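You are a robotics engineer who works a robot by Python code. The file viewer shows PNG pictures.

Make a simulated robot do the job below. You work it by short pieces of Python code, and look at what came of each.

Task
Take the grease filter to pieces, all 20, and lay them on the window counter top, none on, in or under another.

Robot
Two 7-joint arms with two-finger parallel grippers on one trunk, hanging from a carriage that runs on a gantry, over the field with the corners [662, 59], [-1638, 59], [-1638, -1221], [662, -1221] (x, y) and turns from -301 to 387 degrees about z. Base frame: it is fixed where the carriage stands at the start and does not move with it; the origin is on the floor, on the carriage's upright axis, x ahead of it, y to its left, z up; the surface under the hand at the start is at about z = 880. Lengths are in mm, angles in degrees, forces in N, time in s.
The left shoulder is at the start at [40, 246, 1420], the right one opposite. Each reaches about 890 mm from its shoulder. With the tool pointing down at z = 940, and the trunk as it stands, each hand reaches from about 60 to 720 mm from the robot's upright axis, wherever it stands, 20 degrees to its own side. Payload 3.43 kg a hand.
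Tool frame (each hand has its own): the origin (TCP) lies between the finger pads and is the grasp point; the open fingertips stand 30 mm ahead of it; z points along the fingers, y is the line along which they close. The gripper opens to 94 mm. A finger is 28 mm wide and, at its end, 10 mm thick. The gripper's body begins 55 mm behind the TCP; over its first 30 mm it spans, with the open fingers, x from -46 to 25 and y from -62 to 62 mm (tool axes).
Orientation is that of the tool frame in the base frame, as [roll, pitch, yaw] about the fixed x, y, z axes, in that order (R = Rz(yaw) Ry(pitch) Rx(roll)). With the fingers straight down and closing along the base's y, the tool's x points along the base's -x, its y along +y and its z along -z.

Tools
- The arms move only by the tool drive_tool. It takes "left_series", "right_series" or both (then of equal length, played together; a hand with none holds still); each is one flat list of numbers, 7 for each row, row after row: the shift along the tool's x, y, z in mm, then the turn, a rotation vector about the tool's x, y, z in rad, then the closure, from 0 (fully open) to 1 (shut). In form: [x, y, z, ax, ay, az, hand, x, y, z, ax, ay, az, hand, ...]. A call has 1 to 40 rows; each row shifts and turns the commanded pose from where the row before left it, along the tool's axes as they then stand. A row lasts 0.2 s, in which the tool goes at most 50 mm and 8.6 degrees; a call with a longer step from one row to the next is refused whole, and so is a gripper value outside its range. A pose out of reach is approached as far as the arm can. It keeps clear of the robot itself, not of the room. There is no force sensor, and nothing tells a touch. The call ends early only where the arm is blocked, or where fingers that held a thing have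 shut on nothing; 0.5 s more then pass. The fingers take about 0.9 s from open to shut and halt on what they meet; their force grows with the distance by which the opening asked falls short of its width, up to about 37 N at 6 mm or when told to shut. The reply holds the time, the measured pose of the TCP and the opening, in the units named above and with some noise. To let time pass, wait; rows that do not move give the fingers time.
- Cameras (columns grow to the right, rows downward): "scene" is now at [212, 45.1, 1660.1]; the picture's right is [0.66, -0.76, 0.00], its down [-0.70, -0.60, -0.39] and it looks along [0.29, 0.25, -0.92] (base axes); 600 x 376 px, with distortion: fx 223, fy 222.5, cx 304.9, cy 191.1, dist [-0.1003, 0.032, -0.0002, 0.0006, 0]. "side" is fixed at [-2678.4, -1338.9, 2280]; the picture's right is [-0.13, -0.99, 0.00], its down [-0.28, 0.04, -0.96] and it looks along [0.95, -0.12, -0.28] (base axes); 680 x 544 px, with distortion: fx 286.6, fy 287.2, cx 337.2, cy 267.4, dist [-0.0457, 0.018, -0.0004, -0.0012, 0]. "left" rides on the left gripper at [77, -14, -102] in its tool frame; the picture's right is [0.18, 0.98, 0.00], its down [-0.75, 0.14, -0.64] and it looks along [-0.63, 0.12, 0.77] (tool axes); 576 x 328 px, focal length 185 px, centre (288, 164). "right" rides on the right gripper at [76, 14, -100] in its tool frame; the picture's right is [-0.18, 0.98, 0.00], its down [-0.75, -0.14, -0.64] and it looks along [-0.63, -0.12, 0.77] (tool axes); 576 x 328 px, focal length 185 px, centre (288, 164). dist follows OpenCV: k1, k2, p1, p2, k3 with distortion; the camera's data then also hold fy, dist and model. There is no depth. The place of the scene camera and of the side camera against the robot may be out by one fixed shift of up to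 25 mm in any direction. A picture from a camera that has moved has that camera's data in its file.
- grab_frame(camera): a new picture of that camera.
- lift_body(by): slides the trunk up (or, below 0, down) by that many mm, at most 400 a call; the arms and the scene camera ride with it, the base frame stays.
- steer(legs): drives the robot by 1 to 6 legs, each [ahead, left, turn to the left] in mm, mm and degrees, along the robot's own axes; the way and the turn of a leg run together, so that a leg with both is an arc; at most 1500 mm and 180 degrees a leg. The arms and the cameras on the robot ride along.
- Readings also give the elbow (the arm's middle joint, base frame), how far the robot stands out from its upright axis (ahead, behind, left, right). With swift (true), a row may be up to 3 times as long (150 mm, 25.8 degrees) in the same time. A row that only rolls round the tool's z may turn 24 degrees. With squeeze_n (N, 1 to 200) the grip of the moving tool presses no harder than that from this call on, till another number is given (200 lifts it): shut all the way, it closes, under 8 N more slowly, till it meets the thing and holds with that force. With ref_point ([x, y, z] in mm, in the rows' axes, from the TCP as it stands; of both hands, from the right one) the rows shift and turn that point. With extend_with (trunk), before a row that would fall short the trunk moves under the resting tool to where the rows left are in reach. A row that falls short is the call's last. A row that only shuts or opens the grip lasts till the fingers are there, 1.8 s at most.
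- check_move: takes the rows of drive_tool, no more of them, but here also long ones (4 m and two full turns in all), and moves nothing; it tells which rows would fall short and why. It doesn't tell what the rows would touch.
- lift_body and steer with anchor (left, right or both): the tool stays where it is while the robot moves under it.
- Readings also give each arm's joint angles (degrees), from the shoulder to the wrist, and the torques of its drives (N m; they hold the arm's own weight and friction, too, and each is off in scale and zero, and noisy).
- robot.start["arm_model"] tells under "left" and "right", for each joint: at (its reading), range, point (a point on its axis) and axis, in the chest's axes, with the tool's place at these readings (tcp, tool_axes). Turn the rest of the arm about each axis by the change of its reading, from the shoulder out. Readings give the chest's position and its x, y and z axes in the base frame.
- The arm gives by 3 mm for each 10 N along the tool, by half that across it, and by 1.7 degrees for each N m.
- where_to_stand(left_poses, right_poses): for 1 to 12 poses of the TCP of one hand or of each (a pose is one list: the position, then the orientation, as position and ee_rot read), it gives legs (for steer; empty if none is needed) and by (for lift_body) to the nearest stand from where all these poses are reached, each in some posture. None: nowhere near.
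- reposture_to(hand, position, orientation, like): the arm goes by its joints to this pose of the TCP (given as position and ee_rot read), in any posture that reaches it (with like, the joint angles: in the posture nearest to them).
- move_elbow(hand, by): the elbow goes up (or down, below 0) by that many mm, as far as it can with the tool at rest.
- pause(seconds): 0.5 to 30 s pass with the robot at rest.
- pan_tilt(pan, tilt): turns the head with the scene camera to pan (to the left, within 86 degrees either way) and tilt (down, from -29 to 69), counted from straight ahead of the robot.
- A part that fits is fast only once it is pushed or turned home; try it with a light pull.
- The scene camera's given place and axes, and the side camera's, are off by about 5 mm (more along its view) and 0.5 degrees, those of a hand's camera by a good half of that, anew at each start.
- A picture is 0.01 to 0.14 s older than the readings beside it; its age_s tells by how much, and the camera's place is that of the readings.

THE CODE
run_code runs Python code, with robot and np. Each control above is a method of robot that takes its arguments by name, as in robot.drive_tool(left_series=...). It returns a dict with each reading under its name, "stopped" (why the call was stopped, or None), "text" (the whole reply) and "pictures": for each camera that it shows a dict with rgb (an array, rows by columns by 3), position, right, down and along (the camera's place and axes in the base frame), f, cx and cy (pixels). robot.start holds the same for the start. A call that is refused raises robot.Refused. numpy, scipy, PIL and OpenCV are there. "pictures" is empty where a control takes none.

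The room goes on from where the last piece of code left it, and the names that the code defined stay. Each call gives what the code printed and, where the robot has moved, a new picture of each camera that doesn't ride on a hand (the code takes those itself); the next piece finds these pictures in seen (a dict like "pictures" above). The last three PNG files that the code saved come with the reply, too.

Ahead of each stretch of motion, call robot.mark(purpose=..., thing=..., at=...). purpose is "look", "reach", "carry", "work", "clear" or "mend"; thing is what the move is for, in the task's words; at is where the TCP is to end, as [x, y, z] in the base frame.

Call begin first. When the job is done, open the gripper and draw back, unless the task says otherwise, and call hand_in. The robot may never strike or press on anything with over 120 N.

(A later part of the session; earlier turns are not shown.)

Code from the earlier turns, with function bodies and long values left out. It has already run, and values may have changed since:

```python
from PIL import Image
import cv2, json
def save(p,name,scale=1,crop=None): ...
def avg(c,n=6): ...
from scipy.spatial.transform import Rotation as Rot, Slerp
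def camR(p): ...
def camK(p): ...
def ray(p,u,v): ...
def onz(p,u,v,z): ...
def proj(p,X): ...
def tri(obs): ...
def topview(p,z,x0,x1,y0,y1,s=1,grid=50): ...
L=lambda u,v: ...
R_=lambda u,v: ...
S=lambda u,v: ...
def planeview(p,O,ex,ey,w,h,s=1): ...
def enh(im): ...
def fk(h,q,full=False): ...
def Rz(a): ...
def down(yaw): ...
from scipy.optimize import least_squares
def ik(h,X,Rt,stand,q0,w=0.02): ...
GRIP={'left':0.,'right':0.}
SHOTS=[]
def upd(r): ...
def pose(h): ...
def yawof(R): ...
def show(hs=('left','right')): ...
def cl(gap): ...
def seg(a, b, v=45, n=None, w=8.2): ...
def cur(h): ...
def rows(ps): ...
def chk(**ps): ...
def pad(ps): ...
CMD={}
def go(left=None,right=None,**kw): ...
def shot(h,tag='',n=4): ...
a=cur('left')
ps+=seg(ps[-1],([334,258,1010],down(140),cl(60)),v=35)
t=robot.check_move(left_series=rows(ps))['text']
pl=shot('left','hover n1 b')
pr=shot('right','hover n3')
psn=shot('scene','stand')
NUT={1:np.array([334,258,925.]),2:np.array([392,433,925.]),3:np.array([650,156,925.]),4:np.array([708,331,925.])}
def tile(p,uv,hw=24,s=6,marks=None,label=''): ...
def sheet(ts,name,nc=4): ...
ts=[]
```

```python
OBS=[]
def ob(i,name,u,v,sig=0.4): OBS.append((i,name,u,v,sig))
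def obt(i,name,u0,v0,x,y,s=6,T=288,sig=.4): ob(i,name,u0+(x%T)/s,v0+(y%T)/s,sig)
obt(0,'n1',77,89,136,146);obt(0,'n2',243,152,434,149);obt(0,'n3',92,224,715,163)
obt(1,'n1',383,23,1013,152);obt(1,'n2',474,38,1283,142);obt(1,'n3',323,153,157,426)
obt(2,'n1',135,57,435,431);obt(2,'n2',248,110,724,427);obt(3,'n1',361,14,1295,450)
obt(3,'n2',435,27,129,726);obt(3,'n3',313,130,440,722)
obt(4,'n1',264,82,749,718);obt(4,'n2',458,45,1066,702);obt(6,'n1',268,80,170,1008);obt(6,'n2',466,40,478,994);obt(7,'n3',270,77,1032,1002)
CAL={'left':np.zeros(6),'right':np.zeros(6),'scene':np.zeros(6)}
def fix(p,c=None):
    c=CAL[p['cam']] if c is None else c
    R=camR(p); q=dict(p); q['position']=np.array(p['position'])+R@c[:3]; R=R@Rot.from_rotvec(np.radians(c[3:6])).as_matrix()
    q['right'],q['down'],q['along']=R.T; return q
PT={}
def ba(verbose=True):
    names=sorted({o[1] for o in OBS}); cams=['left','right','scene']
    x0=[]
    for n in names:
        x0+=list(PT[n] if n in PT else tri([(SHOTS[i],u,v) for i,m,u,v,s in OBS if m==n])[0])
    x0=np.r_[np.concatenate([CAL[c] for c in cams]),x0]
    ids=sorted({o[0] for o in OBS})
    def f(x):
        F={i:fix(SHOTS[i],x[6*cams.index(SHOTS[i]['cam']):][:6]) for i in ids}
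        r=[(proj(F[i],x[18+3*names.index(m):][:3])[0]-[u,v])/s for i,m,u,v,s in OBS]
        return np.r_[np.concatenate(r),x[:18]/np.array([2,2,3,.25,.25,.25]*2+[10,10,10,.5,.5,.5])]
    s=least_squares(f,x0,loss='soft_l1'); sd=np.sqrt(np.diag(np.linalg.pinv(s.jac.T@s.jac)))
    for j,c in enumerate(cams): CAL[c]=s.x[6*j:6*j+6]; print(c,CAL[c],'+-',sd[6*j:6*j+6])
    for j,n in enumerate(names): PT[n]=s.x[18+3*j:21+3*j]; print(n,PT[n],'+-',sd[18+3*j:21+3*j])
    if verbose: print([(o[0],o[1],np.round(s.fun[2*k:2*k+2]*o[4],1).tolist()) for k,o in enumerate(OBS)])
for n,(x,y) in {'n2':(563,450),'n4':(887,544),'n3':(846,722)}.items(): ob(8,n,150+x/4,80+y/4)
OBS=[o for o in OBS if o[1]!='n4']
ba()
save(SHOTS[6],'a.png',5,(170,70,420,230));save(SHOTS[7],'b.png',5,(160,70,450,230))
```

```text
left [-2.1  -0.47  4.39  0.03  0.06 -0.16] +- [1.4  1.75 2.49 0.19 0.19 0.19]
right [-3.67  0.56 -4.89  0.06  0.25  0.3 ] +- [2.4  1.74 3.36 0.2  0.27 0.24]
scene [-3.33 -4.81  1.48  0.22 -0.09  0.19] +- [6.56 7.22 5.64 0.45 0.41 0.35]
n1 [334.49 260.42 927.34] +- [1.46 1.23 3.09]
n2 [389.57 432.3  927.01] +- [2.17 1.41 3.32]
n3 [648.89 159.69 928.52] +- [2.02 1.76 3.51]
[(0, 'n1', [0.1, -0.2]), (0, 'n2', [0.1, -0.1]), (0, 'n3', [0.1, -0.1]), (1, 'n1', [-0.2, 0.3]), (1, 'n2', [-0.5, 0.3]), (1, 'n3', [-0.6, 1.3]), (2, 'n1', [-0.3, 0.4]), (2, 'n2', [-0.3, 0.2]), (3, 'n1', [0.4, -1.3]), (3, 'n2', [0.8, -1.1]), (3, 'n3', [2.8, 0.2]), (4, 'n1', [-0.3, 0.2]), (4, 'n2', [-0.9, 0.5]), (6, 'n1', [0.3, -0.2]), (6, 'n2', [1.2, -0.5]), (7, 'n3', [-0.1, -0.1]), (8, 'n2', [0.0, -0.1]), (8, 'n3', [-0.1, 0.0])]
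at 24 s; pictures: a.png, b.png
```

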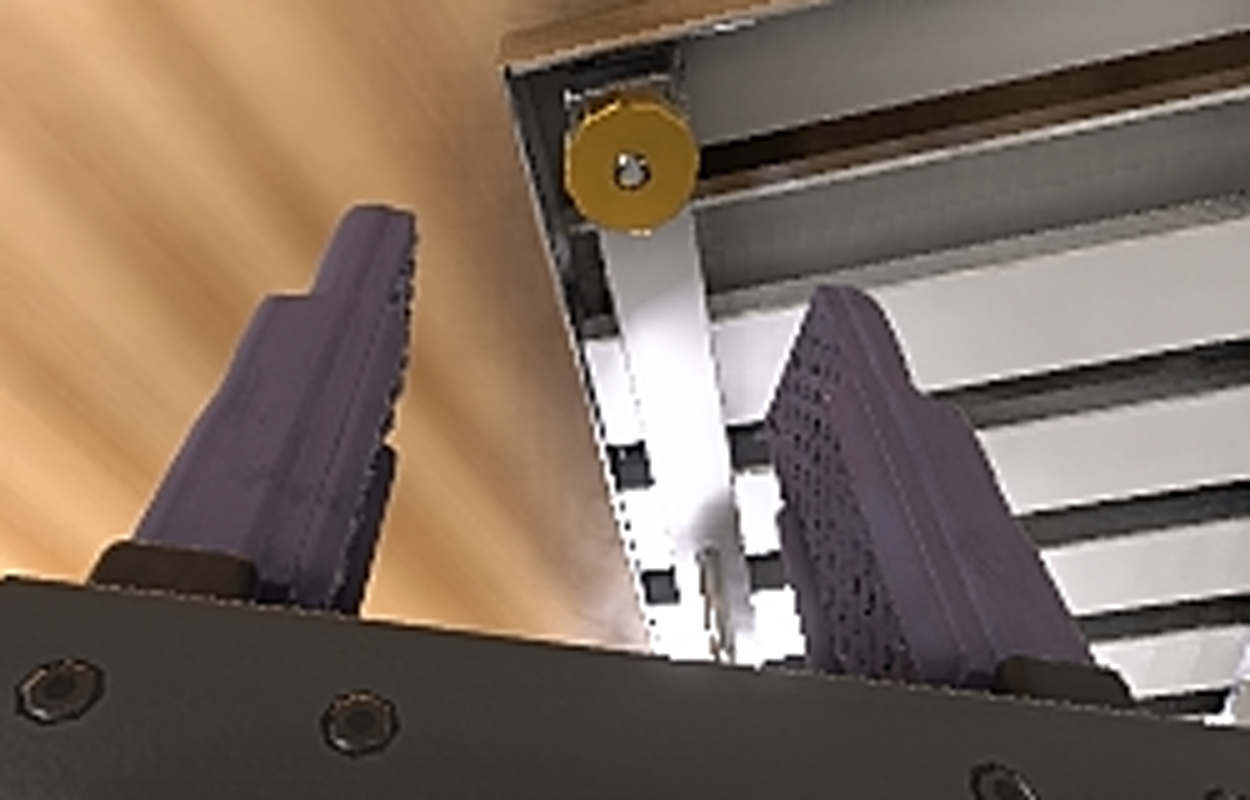

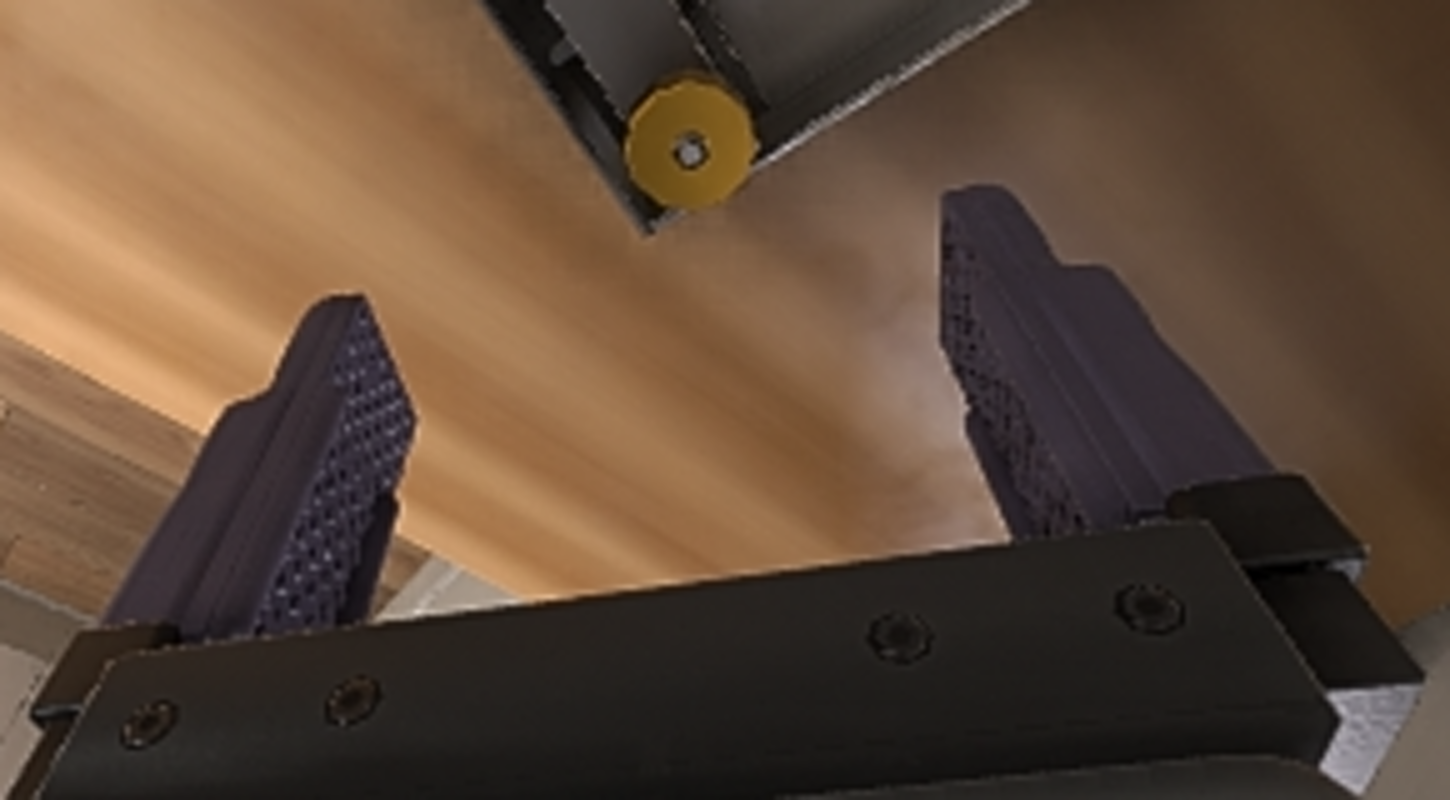

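```python
def nominal(h):
    ps=[p for p in SHOTS if p['cam']==h]
    t=np.mean([p['R'].T@(p['position']-p['X']) for p in ps]+[{'left':[77,-14,-102],'right':[76,14,-100]}[h]]*4,0)
    R=Rot.from_matrix([p['R'].T@camR(p) for p in ps]).mean().as_matrix(); return t,R
NOM={h:nominal(h) for h in GRIP}; NOM0=dict(NOM)
for p in SHOTS:
    if p['cam'] in GRIP: print(p['cam'],np.degrees(Rot.from_matrix(p['R'].T@camR(p)@NOM[p['cam']][1].T).as_rotvec()))
def toolpose(p):
    t,R=NOM[p['cam']]; R2=camR(p)@R.T; Rm=Rot.from_matrix([R2,p['R']]).mean().as_matrix()
    return (p['position']-Rm@t+p['X'])/2,Rm
def camintool(h,c=None):
    c=CAL[h] if c is None else c; t,R=NOM0[h]
    return t+R@c[:3],R@Rot.from_rotvec(np.radians(c[3:6])).as_matrix()
def mk(p,t,R):
    q=dict(p); q['position']=t; q['right'],q['down'],q['along']=R.T; return q
def intool(p,c=None): return mk(p,*camintool(p['cam'],c))
def fix(p,c=None,e=np.zeros(6)):
    c=CAL[p['cam']] if c is None else c
    if p['cam']=='scene':
        R=camR(p); return mk(p,p['position']+R@c[:3],R@Rot.from_rotvec(np.radians(c[3:6])).as_matrix())
    if 'tp' not in p: p['tp']=toolpose(p)
    X,Rt=p['tp']; X=X+e[:3]; Rt=Rt@Rot.from_rotvec(np.radians(e[3:])).as_matrix()
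    t,R=camintool(p['cam'],c); return mk(p,X+Rt@t,Rt@R)
# gripper features: g=[hw, xs, zs, a, b, yr, z1, z2]
def gfeat(g):
    hw,xs,zs,a,b,yr,z1,z2=g
    return {'left':[((hw,-30.15,30),253,112.2,.5),((hw,30.15,30),333.6,127,.5),((-hw,30.15,30),323,154,.7),((hw,-46.9,30),229.4,108,.5),((-hw,-46.9,30),229.8,141.4,1),((hw,46.9,30),354.5,130.5,.6),((-hw,46.9,30),341.5,157.5,.8),
      ((xs,-b,zs),182,208,.3),((xs,-a,zs),242,214.3,.3),((xs,a,zs),371.2,228.9,.3),((xs,b,zs),418.2,234.2,.3)],
      'right':[((hw,-46.95,30),232.6,128.8,.5),((-hw,-46.95,30),243.6,155,.7),((hw,46.95,30),348.6,108.2,.5),((-hw,46.95,30),348.2,139,1),
      ((xs,-b,zs),189.8,214.8,.3),((xs,-a,zs),230.6,210,.3),((xs,a,zs),339.8,197.4,.3),((xs,b,zs),390,191.6,.3)]}
G0=np.array([14,25,-60,20,40,50,-55,-70.]);GS=np.array([.7,1.5,20,20,20,20,20,20]);GP=G0.copy()
CAL={'left':np.zeros(6),'right':np.zeros(6),'scene':np.zeros(6)}
EXTRA=[]
def ba(verbose=True):
    global GP
    for h in GRIP: NOM[h]=nominal(h)
    for p in SHOTS: p.pop('tp',None)
    names=sorted({o[1] for o in OBS}); cams=['left','right','scene']; ids=sorted({o[0] for o in OBS})
    x0=[]
    for n in names: x0+=list(PT[n] if n in PT else tri([(fix(SHOTS[i]),u,v) for i,m,u,v,s in OBS if m==n])[0])
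    k0=18+len(x0); k1=k0+8
    x0=np.r_[np.concatenate([CAL[c] for c in cams]),x0,GP,np.zeros(6*len(ids))]
    def f(x):
        F={i:fix(SHOTS[i],x[6*cams.index(SHOTS[i]['cam']):][:6],x[k1+6*j:][:6]) for j,i in enumerate(ids)}
        pt={m:x[18+3*j:][:3] for j,m in enumerate(names)}
        r=[(proj(F[i],pt[m])[0]-[u,v])/s for i,m,u,v,s in OBS]
        gf=gfeat(x[k0:k1])
        for j,h in enumerate(['left','right']):
            q=intool(SHOTS[j],x[6*j:6*j+6]); uv=proj(q,[o[0] for o in gf[h]])
            r+=[(a-[o[1],o[2]])/o[3] for a,o in zip(uv,gf[h])]
        return np.r_[np.concatenate(r),x[:18]/np.array([2,2,3.5,.3,.3,.3]*2+[10,10,10,.5,.5,.5]),(x[k0:k1]-G0)/GS,x[k1:]/np.tile([.4,.4,.4,.07,.07,.07],len(ids)),[e(pt) for e in EXTRA]]
    s=least_squares(f,x0,loss='soft_l1',f_scale=2); sd=np.sqrt(np.diag(np.linalg.pinv(s.jac.T@s.jac)))
    for j,c in enumerate(cams): CAL[c]=s.x[6*j:6*j+6]; print(c,CAL[c],'+-',sd[6*j:6*j+6])
    for j,n in enumerate(names): PT[n]=s.x[18+3*j:21+3*j]; print(n,PT[n],'+-',sd[18+3*j:21+3*j])
    GP=s.x[k0:k1]; print(GP)
    if verbose: print([(o[0],o[1],np.round(s.fun[2*k:2*k+2]*o[4],1).tolist()) for k,o in enumerate(OBS)]); print(s.fun[2*len(OBS):2*len(OBS)+38])
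EXTRA=[lambda p:(p['n1'][2]-p['n2'][2])/.2,lambda p:(p['n1'][2]-p['n3'][2])/.2]
ba()
```

```text
left [-0.01 -0.09 -0.05]
right [-0.06  0.09  0.01]
left [0.03 0.06 0.09]
right [0.07 0.02 0.02]
left [ 0.06  0.06 -0.05]
left [-0.08 -0.03  0.01]
right [-0.01 -0.11 -0.02]
left [-2.3  -1.57  7.43  0.21  0.   -0.13] +- [0.26 0.34 0.49 0.12 0.09 0.07]
right [-2.62  1.4  -6.59  0.09 -0.09 -0.01] +- [0.23 0.33 0.55 0.1  0.09 0.08]
scene [-3.24 -3.51  3.    0.2  -0.07  0.31] +- [6.25 6.34 4.7  0.4  0.39 0.31]
n1 [335.05 259.97 923.5 ] +- [0.47 0.41 0.8 ]
n2 [390.16 432.03 923.49] +- [0.64 0.51 0.81]
n3 [649.31 158.34 923.52] +- [0.69 0.61 0.82]
[ 13.66  24.53 -62.31  20.86  38.03  50.   -55.   -70.  ]
[(0, 'n1', [0.0, -0.0]), (0, 'n2', [-0.1, 0.1]), (0, 'n3', [-0.1, -0.2]), (1, 'n1', [0.0, 0.1]), (1, 'n2', [-0.1, 0.1]), (1, 'n3', [-0.5, 0.0]), (2, 'n1', [-0.0, 0.1]), (2, 'n2', [-0.2, 0.0]), (3, 'n1', [-0.1, -0.2]), (3, 'n2', [-0.0, 0.0]), (3, 'n3', [2.4, -0.2]), (4, 'n1', [-0.1, -0.0]), (4, 'n2', [-0.1, -0.1]), (6, 'n1', [0.1, -0.0]), (6, 'n2', [0.2, -0.1]), (7, 'n3', [0.1, 0.1]), (8, 'n2', [0.1, -0.1]), (8, 'n3', [-0.1, 0.0])]
[ 0.67  0.56  0.03 -0.68 -0.57  1.61  0.15  0.54  0.1  -0.77 -0.03 -0.26 -0.19  0.7  -0.03 -0.43  0.08  0.78 -0.44 -0.15  0.31 -0.35  0.07 -0.65
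  0.2  -0.65  0.64  0.33  0.   -0.53 -0.    0.36 -0.28  0.48  0.34 -0.19 -0.41 -0.35]
at 24 s; pictures: none, as the robot has not moved
```

```python
OBS=[o for o in OBS if not(o[0]==3 and o[1]=='n3')]
# frame corners
ob(0,'c1t',70+72/5,55+102/5,.6);ob(0,'c2t',70+1108/5,55+538/5,.6);ob(0,'c1b',70+180/5,55+70/5,.8)
obt(1,'c1t',383,23,940,59,sig=.6);obt(2,'c2t',248,110,833,373,sig=.6);ob(6,'c1t',170+501/5,70+67/5,.6);ob(6,'c1b',170+503/5,70+36/5,.8);ob(6,'c2t',1040/2,50/2,.8);ob(4,'c2t',1026/2,61/2,.8)
ob(1,'c1b',325+392/6,20+68/6,.8)
ba(False)
def setframe():
    global FO,FU,FV,FA
    d=PT['n3']-PT['n1']; FA=np.degrees(np.arctan2(d[1],d[0])); FU=Rz(FA)[:,0]; FV=Rz(FA)[:,1]
    FO=(PT['n2']+PT['n3'])/2; FO[2]=0
def W(u,v,z): return FO+u*FU+v*FV+np.array([0,0,z])
def Fc(X): d=np.array(X)-FO; return np.array([d@FU,d@FV,d[2]])
setframe(); print(FO,FA,{k:Fc(v) for k,v in PT.items()})
def fview(p,z,u0,u1,v0,v1,s=3,g=10):
    im=planeview(fix(p),W(u0,v1,z),FU,-FV,u1-u0,v1-v0,s)
    for u in range(int(np.ceil(u0/g)*g),int(u1),g):
        cv2.line(im,(int((u-u0)*s),0),(int((u-u0)*s),6),(0,255,255),1)
        if u%(2*g)==0: cv2.putText(im,str(u),(int((u-u0)*s)-10,18),0,.4,(0,255,255),1)
    for v in range(int(np.ceil(v0/g)*g),int(v1),g):
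        cv2.line(im,(0,int((v1-v)*s)),(6,int((v1-v)*s)),(0,255,255),1)
        if v%(2*g)==0: cv2.putText(im,str(v),(8,int((v1-v)*s)+4),0,.4,(0,255,255),1)
    return im
def circ(X,r,n=24): return [np.array(X)+[r*np.cos(a),r*np.sin(a),0] for a in np.linspace(0,2*np.pi,n,endpoint=False)]
ts=[]
for i,n in ((0,'n1'),(6,'n2'),(0,'n2'),(0,'n3')):
    p=fix(SHOTS[i]); ts.append(tile(p,proj(p,PT[n])[0],32,9,proj(p,circ(PT[n],15)+circ(PT[n]-[0,0,12],15)),n))
sheet(ts,'a.png',2)
Image.fromarray(fview(SHOTS[6],908,-200,200,-130,130,3)).save('b.png')
Image.fromarray(fview(SHOTS[2],908,-200,200,-130,130,3)).save('c.png')
```

```text
left [-2.35 -1.54  7.4   0.22  0.01 -0.13] +- [0.26 0.34 0.49 0.11 0.09 0.07]
right [-2.5   1.49 -6.66  0.13 -0.14  0.02] +- [0.23 0.33 0.55 0.1  0.09 0.08]
scene [-3.27 -3.52  3.88  0.2  -0.07  0.29] +- [6.25 6.34 4.7  0.4  0.4  0.31]
c1b [308.93 242.54 875.88] +- [0.74 0.94 1.69]
c1t [308.75 242.79 902.93] +- [0.58 0.66 1.16]
c2t [378.88 462.11 901.64] +- [0.94 0.89 1.35]
n1 [335.04 259.94 923.55] +- [0.47 0.41 0.8 ]
n2 [390.13 431.97 923.52] +- [0.64 0.52 0.81]
n3 [649.08 158.72 923.58] +- [0.69 0.61 0.82]
[ 13.67  24.41 -62.27  20.91  38.12  50.   -55.   -70.  ]
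[519.6  295.34   0.  ] -17.864391803711452 {'n1': array([-164.8 ,  -90.32,  923.55]), 'n2': array([-165.14,   90.32,  923.52]), 'n3': array([165.14, -90.32, 923.58]), 'c1b': array([-184.32, -114.88,  875.88]), 'c1t': array([-184.56, -114.7 ,  902.93]), 'c2t': array([-185.1 ,  115.55,  901.64])}
at 24 s; pictures: a.png, b.png, c.png
```

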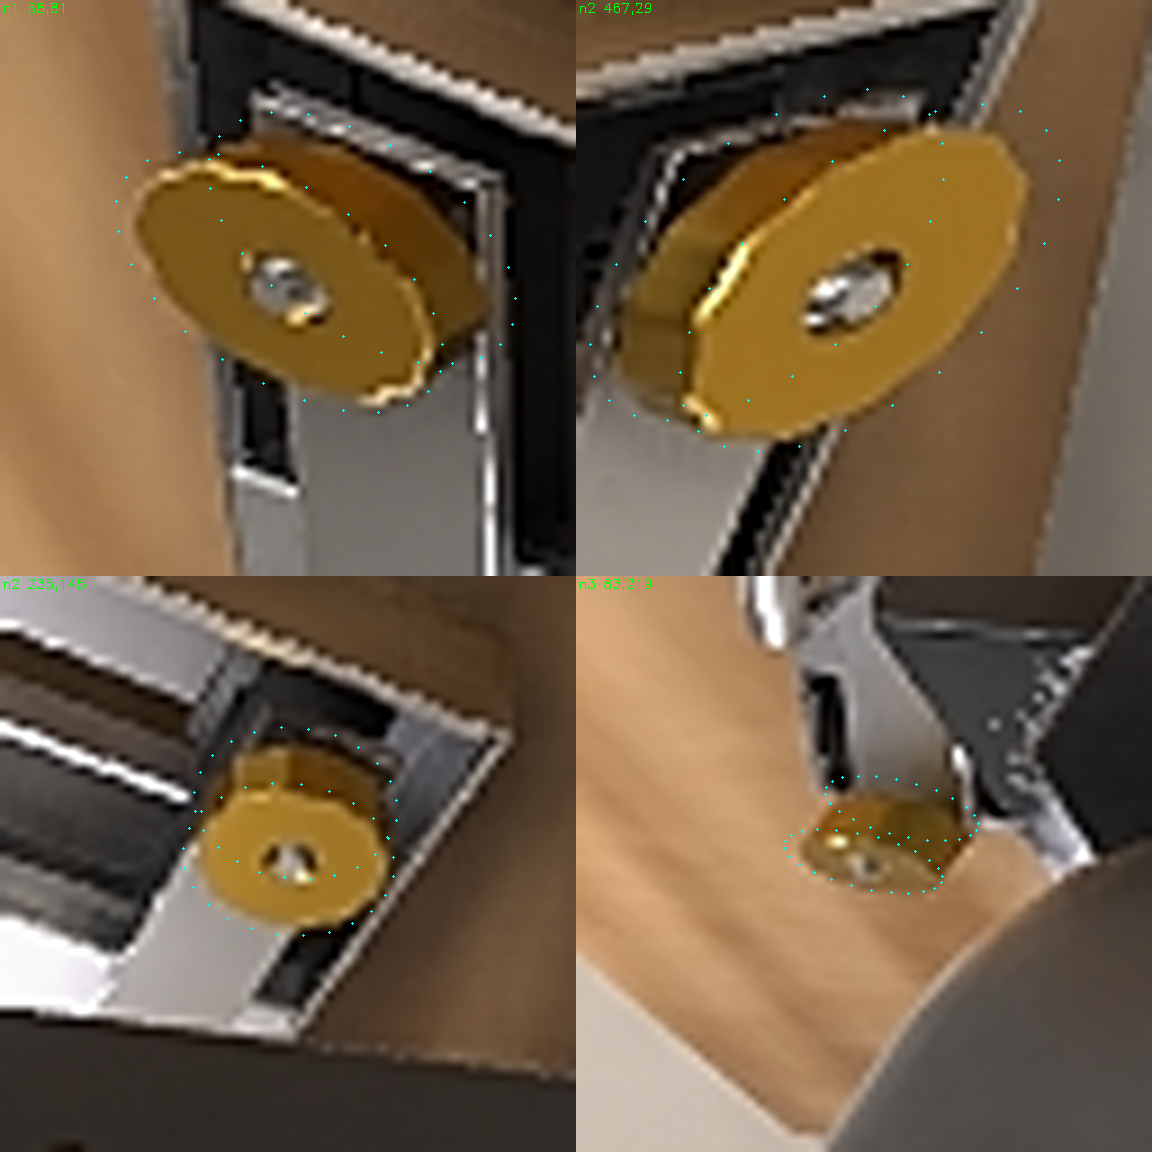

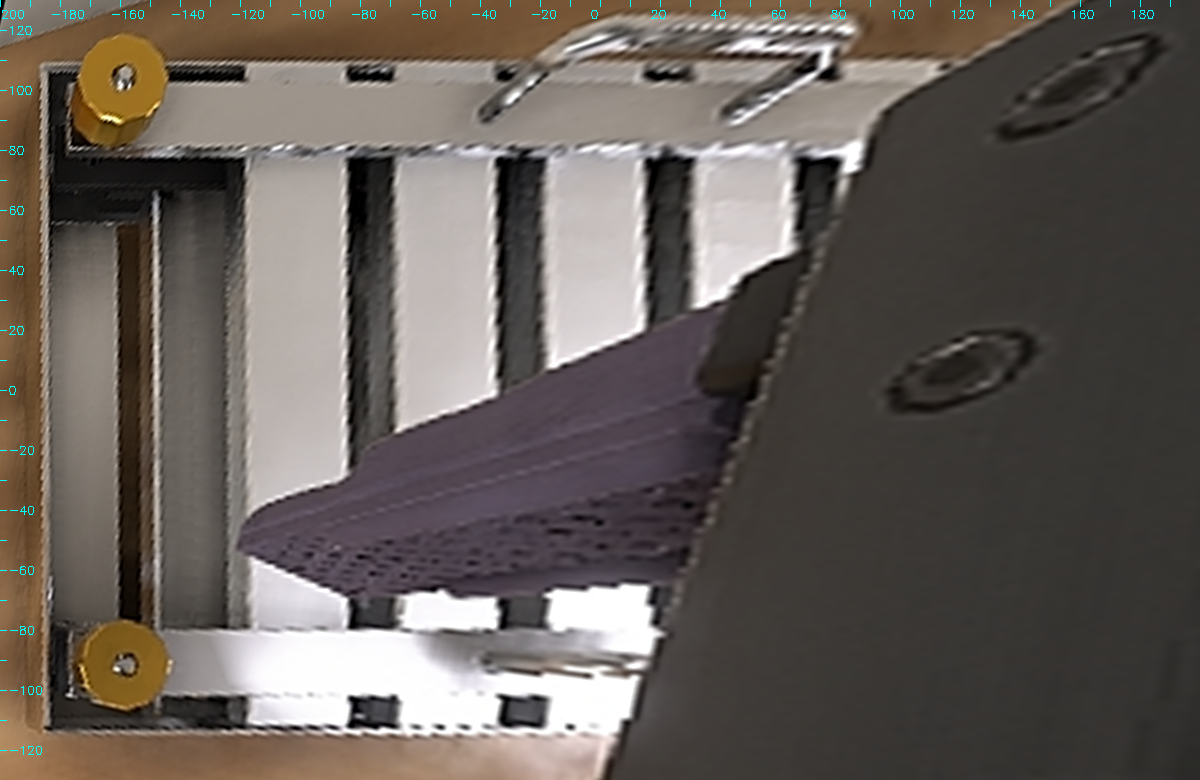

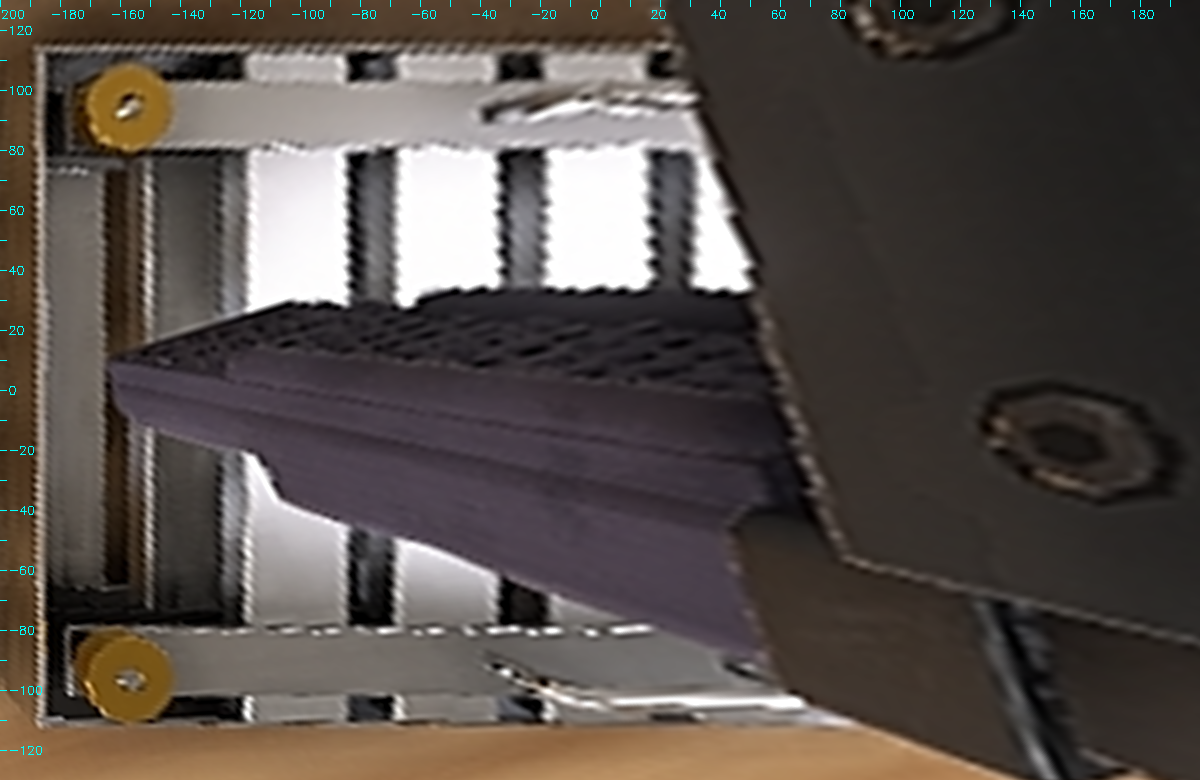

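```python
def at(n,z): return np.array([PT[n][0],PT[n][1],z])
a=cur('left'); pl=[a]+seg(a,(at('n1',968),down(99),cl(44)),n=5); pl+=seg(pl[-1],(at('n1',944),down(75),cl(44)),n=3)
a=cur('right'); pr=[a]+seg(a,(at('n3',968),down(126),cl(44)),n=5); pr+=seg(pr[-1],(at('n3',944),down(118),cl(44)),n=3)
def roll(a,deg,dz=0,g=None,step=23.5):
    n=int(np.ceil(abs(deg)/step)); g=a[2] if g is None else g
    return [(a[0]+np.array([0,0,dz*i/n]),a[1]@Rz(-deg*i/n),g) for i in range(1,n+1)]
chk(left=pl+roll(pl[-1],320),right=pr+roll(pr[-1],320))
robot.mark(purpose='reach',thing='grease filter: two near thumb nuts',at=at('n1',944).round(1).tolist())
go(left=pl,right=pr); show()
ts=[]
for h,n in (('left','n1'),('right','n3')):
    p=fix(shot(h,'at '+n)); ts.append(tile(p,proj(p,PT[n])[0],50,7,proj(p,circ(PT[n],14)+[PT[n]]),f'{len(SHOTS)-1} {n}'))
sheet(ts,'a.png',2)
```

```text
every row is in reach
left [333.4 261.1 944.5] yaw 74.8 z [-0.001, 0.004, -1.0] gap 44.1 q [1.7, 4.1, -16.8, 85.7, -47.5, -84.1, -130.5] tq [8.59, -2.64, 0.73, 7.78, -0.07, 0.03, -0.04] el [182.4, -41.1, 1194.3]
right [650.  159.2 944.2] yaw 118.1 z [0.001, -0.002, -1.0] gap 44.1 q [-22.7, 3.2, -11.4, 106.5, 13.6, -83.5, 149.5] tq [2.97, -1.66, 0.19, 11.07, -0.17, 0.19, 0.04] el [703.1, -188.9, 1205.8]
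t 26.2 stand [442.9, -119.8, 89.5] chest [444.6, -123.9, 1530.1]
at 26 s; pictures: scene, side, a.png
```

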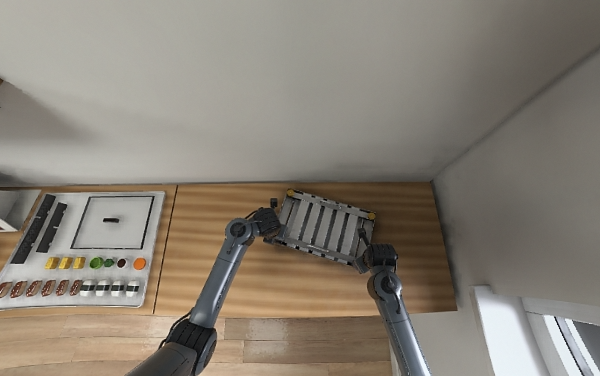

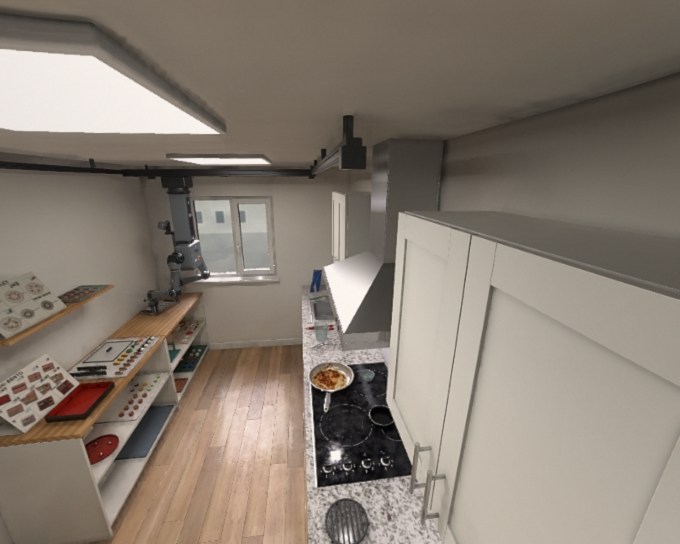

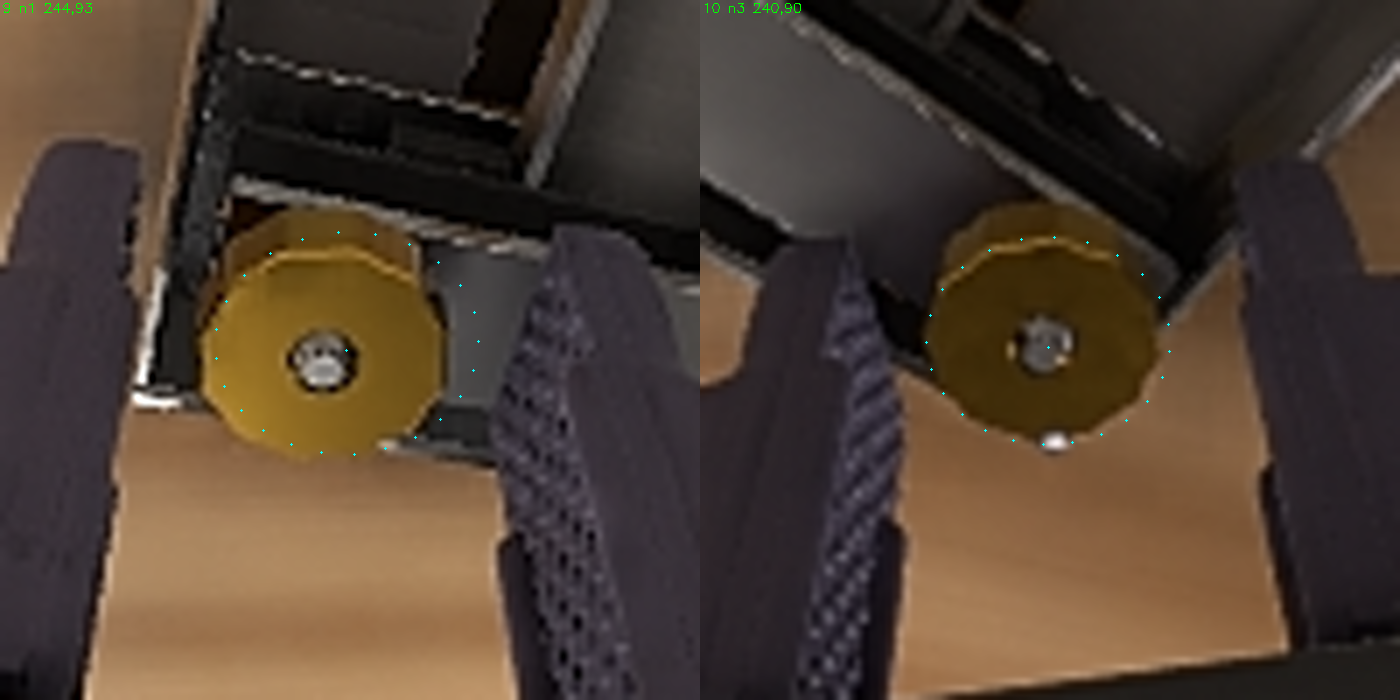

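```python
def campose(h,p=None):
    p=p or robot.grab_frame(camera=h)['pictures'][h]; t,R=NOM[h]; Rt=camR(p)@R.T; return p['position']-Rt@t,Rt
for i,u,v in ((9,244+323/7,93+361/7),(10,240+343/7,90+344/7)):
    p=SHOTS[i]; X,R=campose(p['cam'],p); print(p['X'],X,campose(p['cam'])[0],CMD[p['cam']][0])
    d=onz(intool(p),u,v,20.7); print('tool',d,'base off',p['R']@d,'abs',onz(fix(p),u,v,923.5))
ts=[]
for h,n in (('left','n1'),('right','n3')):
    p=fix(shot(h,'at '+n)); ts.append(tile(p,proj(p,PT[n])[0],50,7,proj(p,circ(PT[n],14)+[PT[n]]),f'{len(SHOTS)-1} {n}'))
SHOTS=SHOTS[:-2]
sheet(ts,'a.png',2); save(SHOTS[9],'b.png',2);save(SHOTS[10],'c.png',2)
```

```text
[333.4 261.1 944.5] [333.15 260.78 944.37] [333.15 260.78 944.37] [335.04 259.94 944.  ]
tool [-2.28 -0.24 20.7 ] base off [ -0.84  -2.06 -20.71] abs [332.41 258.75 923.5 ]
[650.  159.2 944.2] [650.83 159.71 945.14] [650.83 159.71 945.14] [649.08 158.72 944.  ]
tool [ 0.79 -2.05 20.7 ] base off [ -2.16  -0.3  -20.7 ] abs [648.35 158.9  923.5 ]
at 26 s; pictures: a.png, b.png, c.png
```

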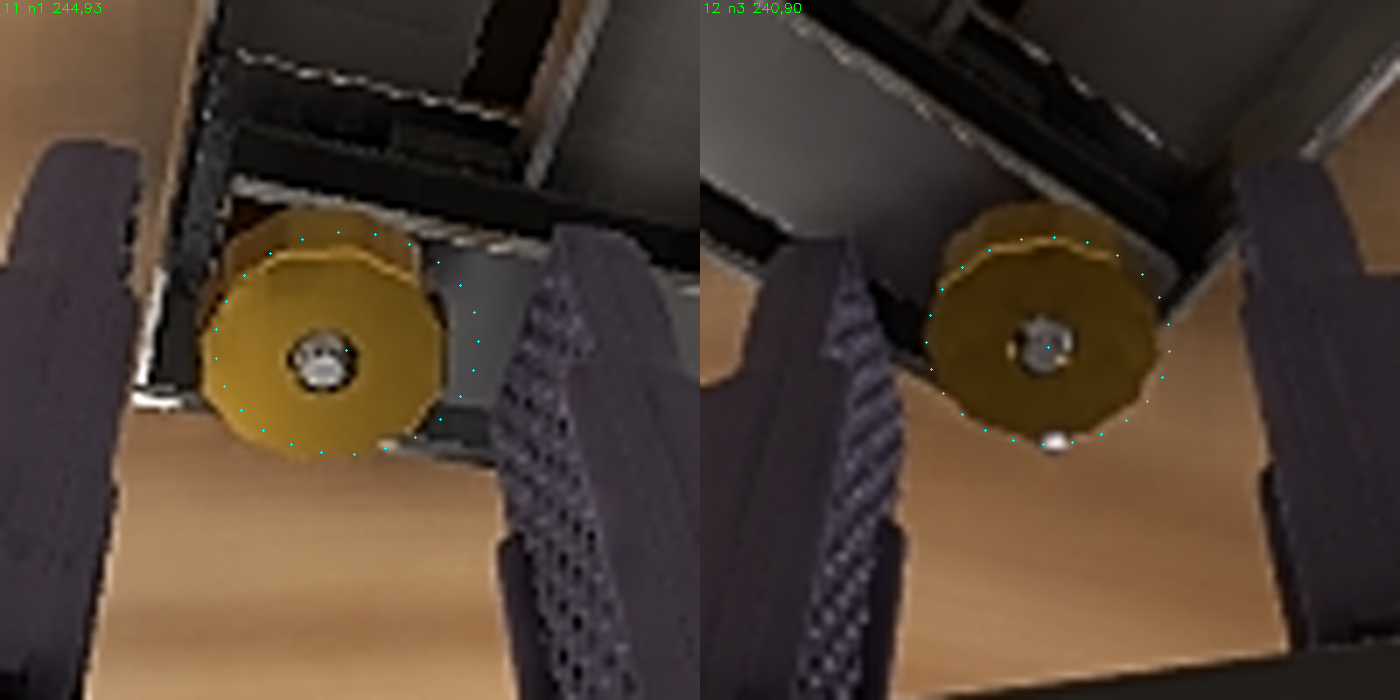

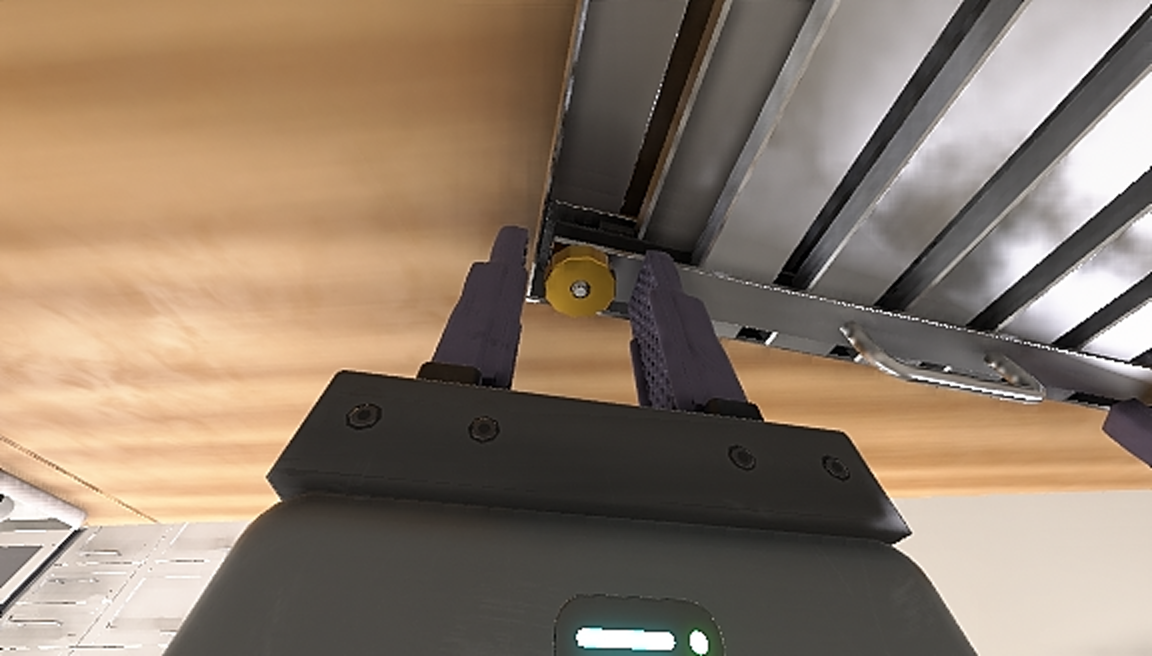

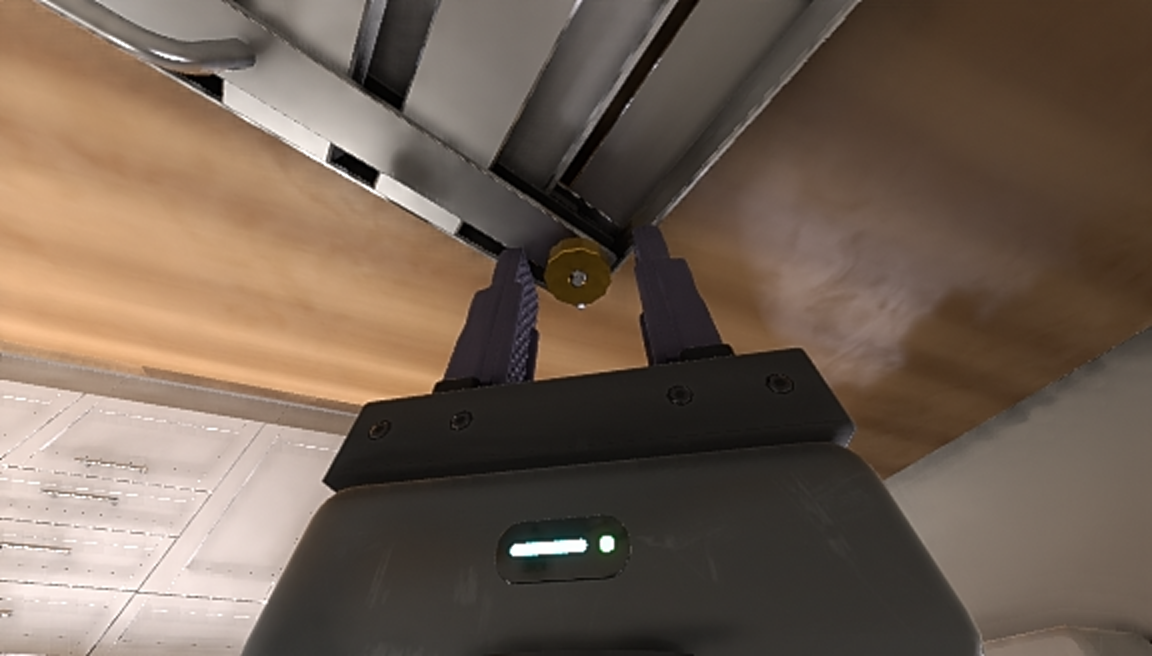

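```python
def shifted(a,d=(0,0,0),g=None): return (a[0]+np.array(d,float),a[1],a[2] if g is None else g)
a=cur('left'); pl=[a,shifted(a,(-.8,-2.0,-.3),cl(36))]; pl+=[shifted(pl[-1],g=1)]
a=cur('right'); pr=[a,shifted(a,(-2.1,-.3,-.5),cl(36))]; pr+=[shifted(pr[-1],g=1)]
go(left=pl,right=pr); show()
def nuttiles(name='a.png',hs=('left','right'),tag=''):
    ts=[]
    for h in hs:
        p=shot(h,tag); q=intool(p); ts.append(tile(p,proj(q,[0,0,20.5])[0],40,8,proj(q,circ([0,0,20.5],13.2)+[[0,0,20.5]]),f'{len(SHOTS)-1} {h}'))
    sheet(ts,name,2)
nuttiles('a.png')
robot.mark(purpose='work',thing='grease filter: unscrew the two near thumb nuts',at=at('n1',945).round(1).tolist())
a=cur('left'); pl=[a]+roll(a,329,1.0); a=cur('right'); pr=[a]+roll(a,329,1.0)
chk(left=pl,right=pr)
go(left=pl,right=pr); show()
nuttiles('b.png')
```

```text
left [332.9 257.9 944.8] yaw 74.7 z [0.0, 0.002, -1.0] gap 25.9 q [1.3, 4.1, -16.5, 86.1, -47.8, -84.3, -130.5] tq [8.21, -2.62, 0.14, 8.15, 0.0, 0.23, -0.01] el [182.2, -45.4, 1193.2]
right [649.2 159.7 944.8] yaw 118.1 z [-0.002, -0.001, -1.0] gap 25.1 q [-22.8, 3.3, -11.9, 106.5, 13.8, -83.5, 149.7] tq [2.11, -1.61, -0.32, 9.89, -0.24, 0.27, 0.03] el [701.7, -192.6, 1207.7]
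t 27.3 stand [442.9, -119.8, 89.5] chest [444.5, -123.8, 1530.0]
every row is in reach
left [331.8 257.1 945.8] yaw 43.7 z [-0.002, 0.0, -1.0] gap 25.9 q [0.2, -10.0, -21.9, 82.1, 67.7, -80.0, 89.3] tq [7.87, -8.34, -2.16, 6.83, -0.71, 0.08, 0.06] el [269.7, -50.0, 1198.5]
right [646.6 157.3 945.4] yaw 87.2 z [0.003, -0.004, -1.0] gap 25.3 q [-12.0, 13.8, -8.7, 100.5, -73.0, -78.1, -93.7] tq [5.84, 0.87, 3.17, 10.2, 0.06, -0.01, 0.15] el [769.7, -127.4, 1200.5]
t 30.6 stand [442.9, -119.8, 89.5] chest [444.0, -124.3, 1530.4]
at 31 s; pictures: scene, side, a.png, b.png
```

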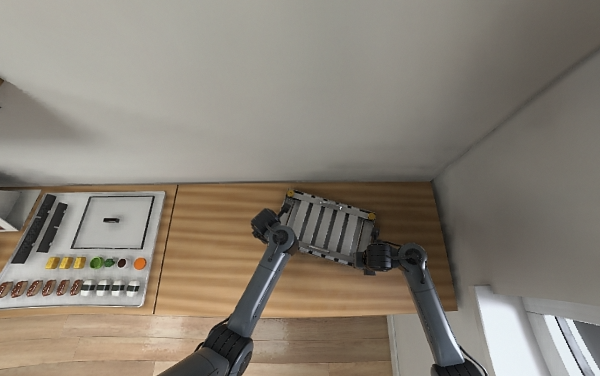

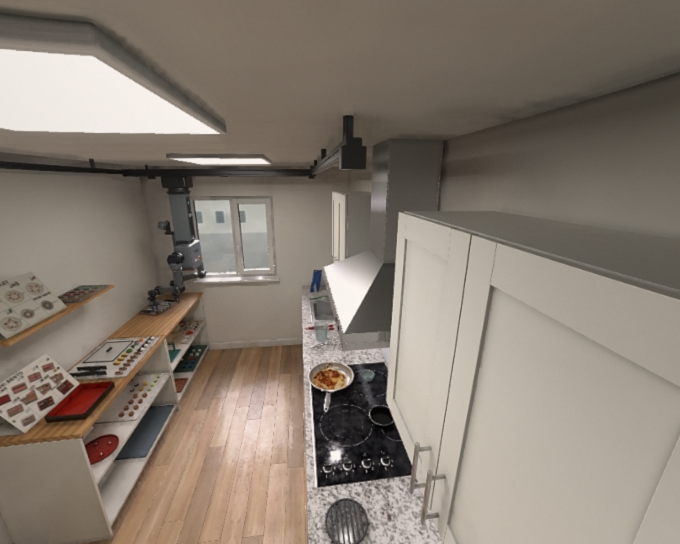

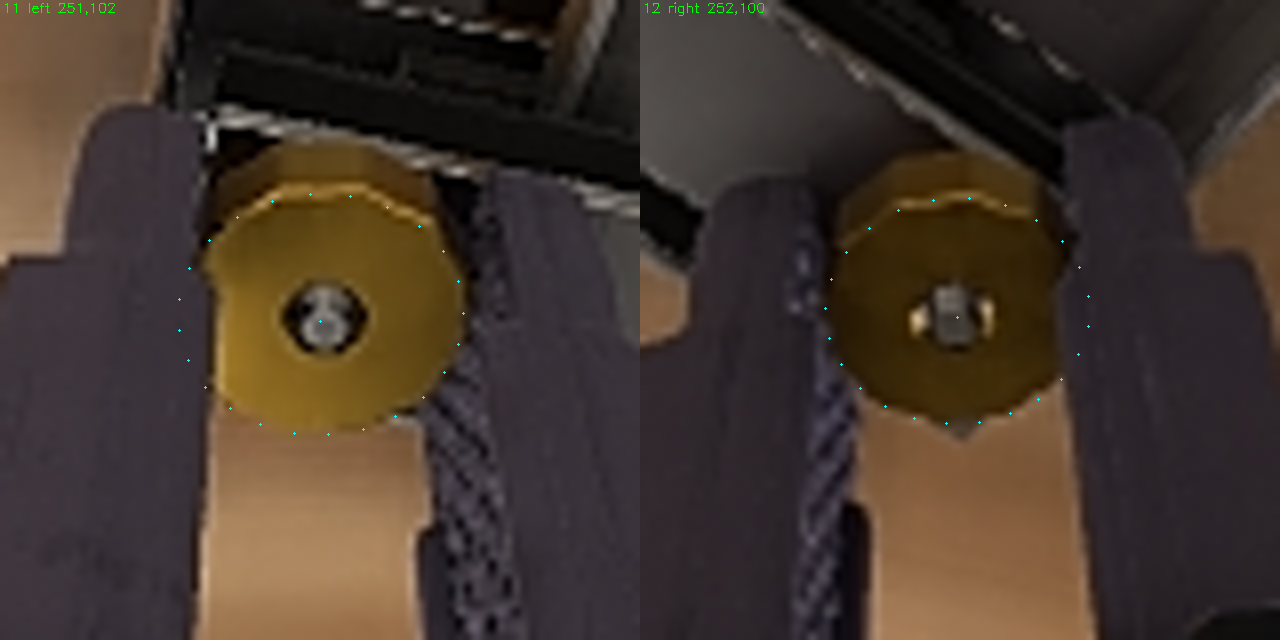

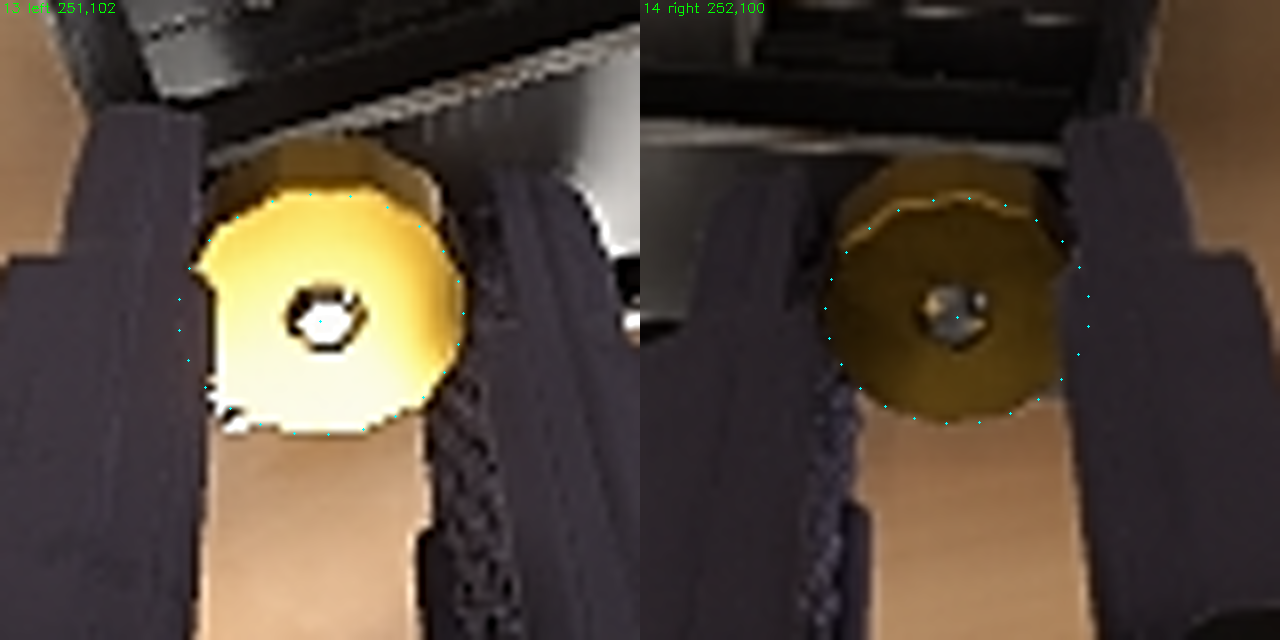

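```python
def model_edges(zb=909.,zu=906.,zf=902.5,bw=11.,uw=17.):
    E=[]
    for s in (-1,1):
        for k in (-1,1): E.append(((-150,s*90+k*bw,zb),(150,s*90+k*bw,zb)))
        E.append(((-185,s*115,zf),(185,s*115,zf))); E.append(((s*185,-115,zf),(s*185,115,zf)))
    for j in range(5):
        for k in (-1,1): E.append(((-100+50*j+k*uw,-78,zu),(-100+50*j+k*uw,78,zu)))
    return E
def overlay(p,E,name=None,s=3,crop=None,Wf=None):
    q=fix(p); Wf=Wf or W; im=cv2.resize(p['rgb'],None,fx=s,fy=s,interpolation=cv2.INTER_CUBIC)
    for a,b in E:
        a=Wf(*a);b=Wf(*b); n=int(np.linalg.norm(b-a)/5)+2
        for uv in proj(q,np.linspace(a,b,n)):
            if abs(uv).max()<2000: cv2.circle(im,(int(uv[0]*s),int(uv[1]*s)),1,(0,255,0),-1)
    if crop: im=im[crop[1]*s:crop[3]*s,crop[0]*s:crop[2]*s]
    if name: Image.fromarray(im).save(name)
    return im
E=model_edges()
Image.fromarray(np.vstack([overlay(SHOTS[i],E,s=4,crop=(230,0,576,210)) for i in (11,13)])).save('a.png')
Image.fromarray(np.vstack([overlay(SHOTS[i],E,s=3,crop=(0,0,460,190)) for i in (12,14)])).save('b.png')
```

```text
at 31 s; pictures: a.png, b.png
```

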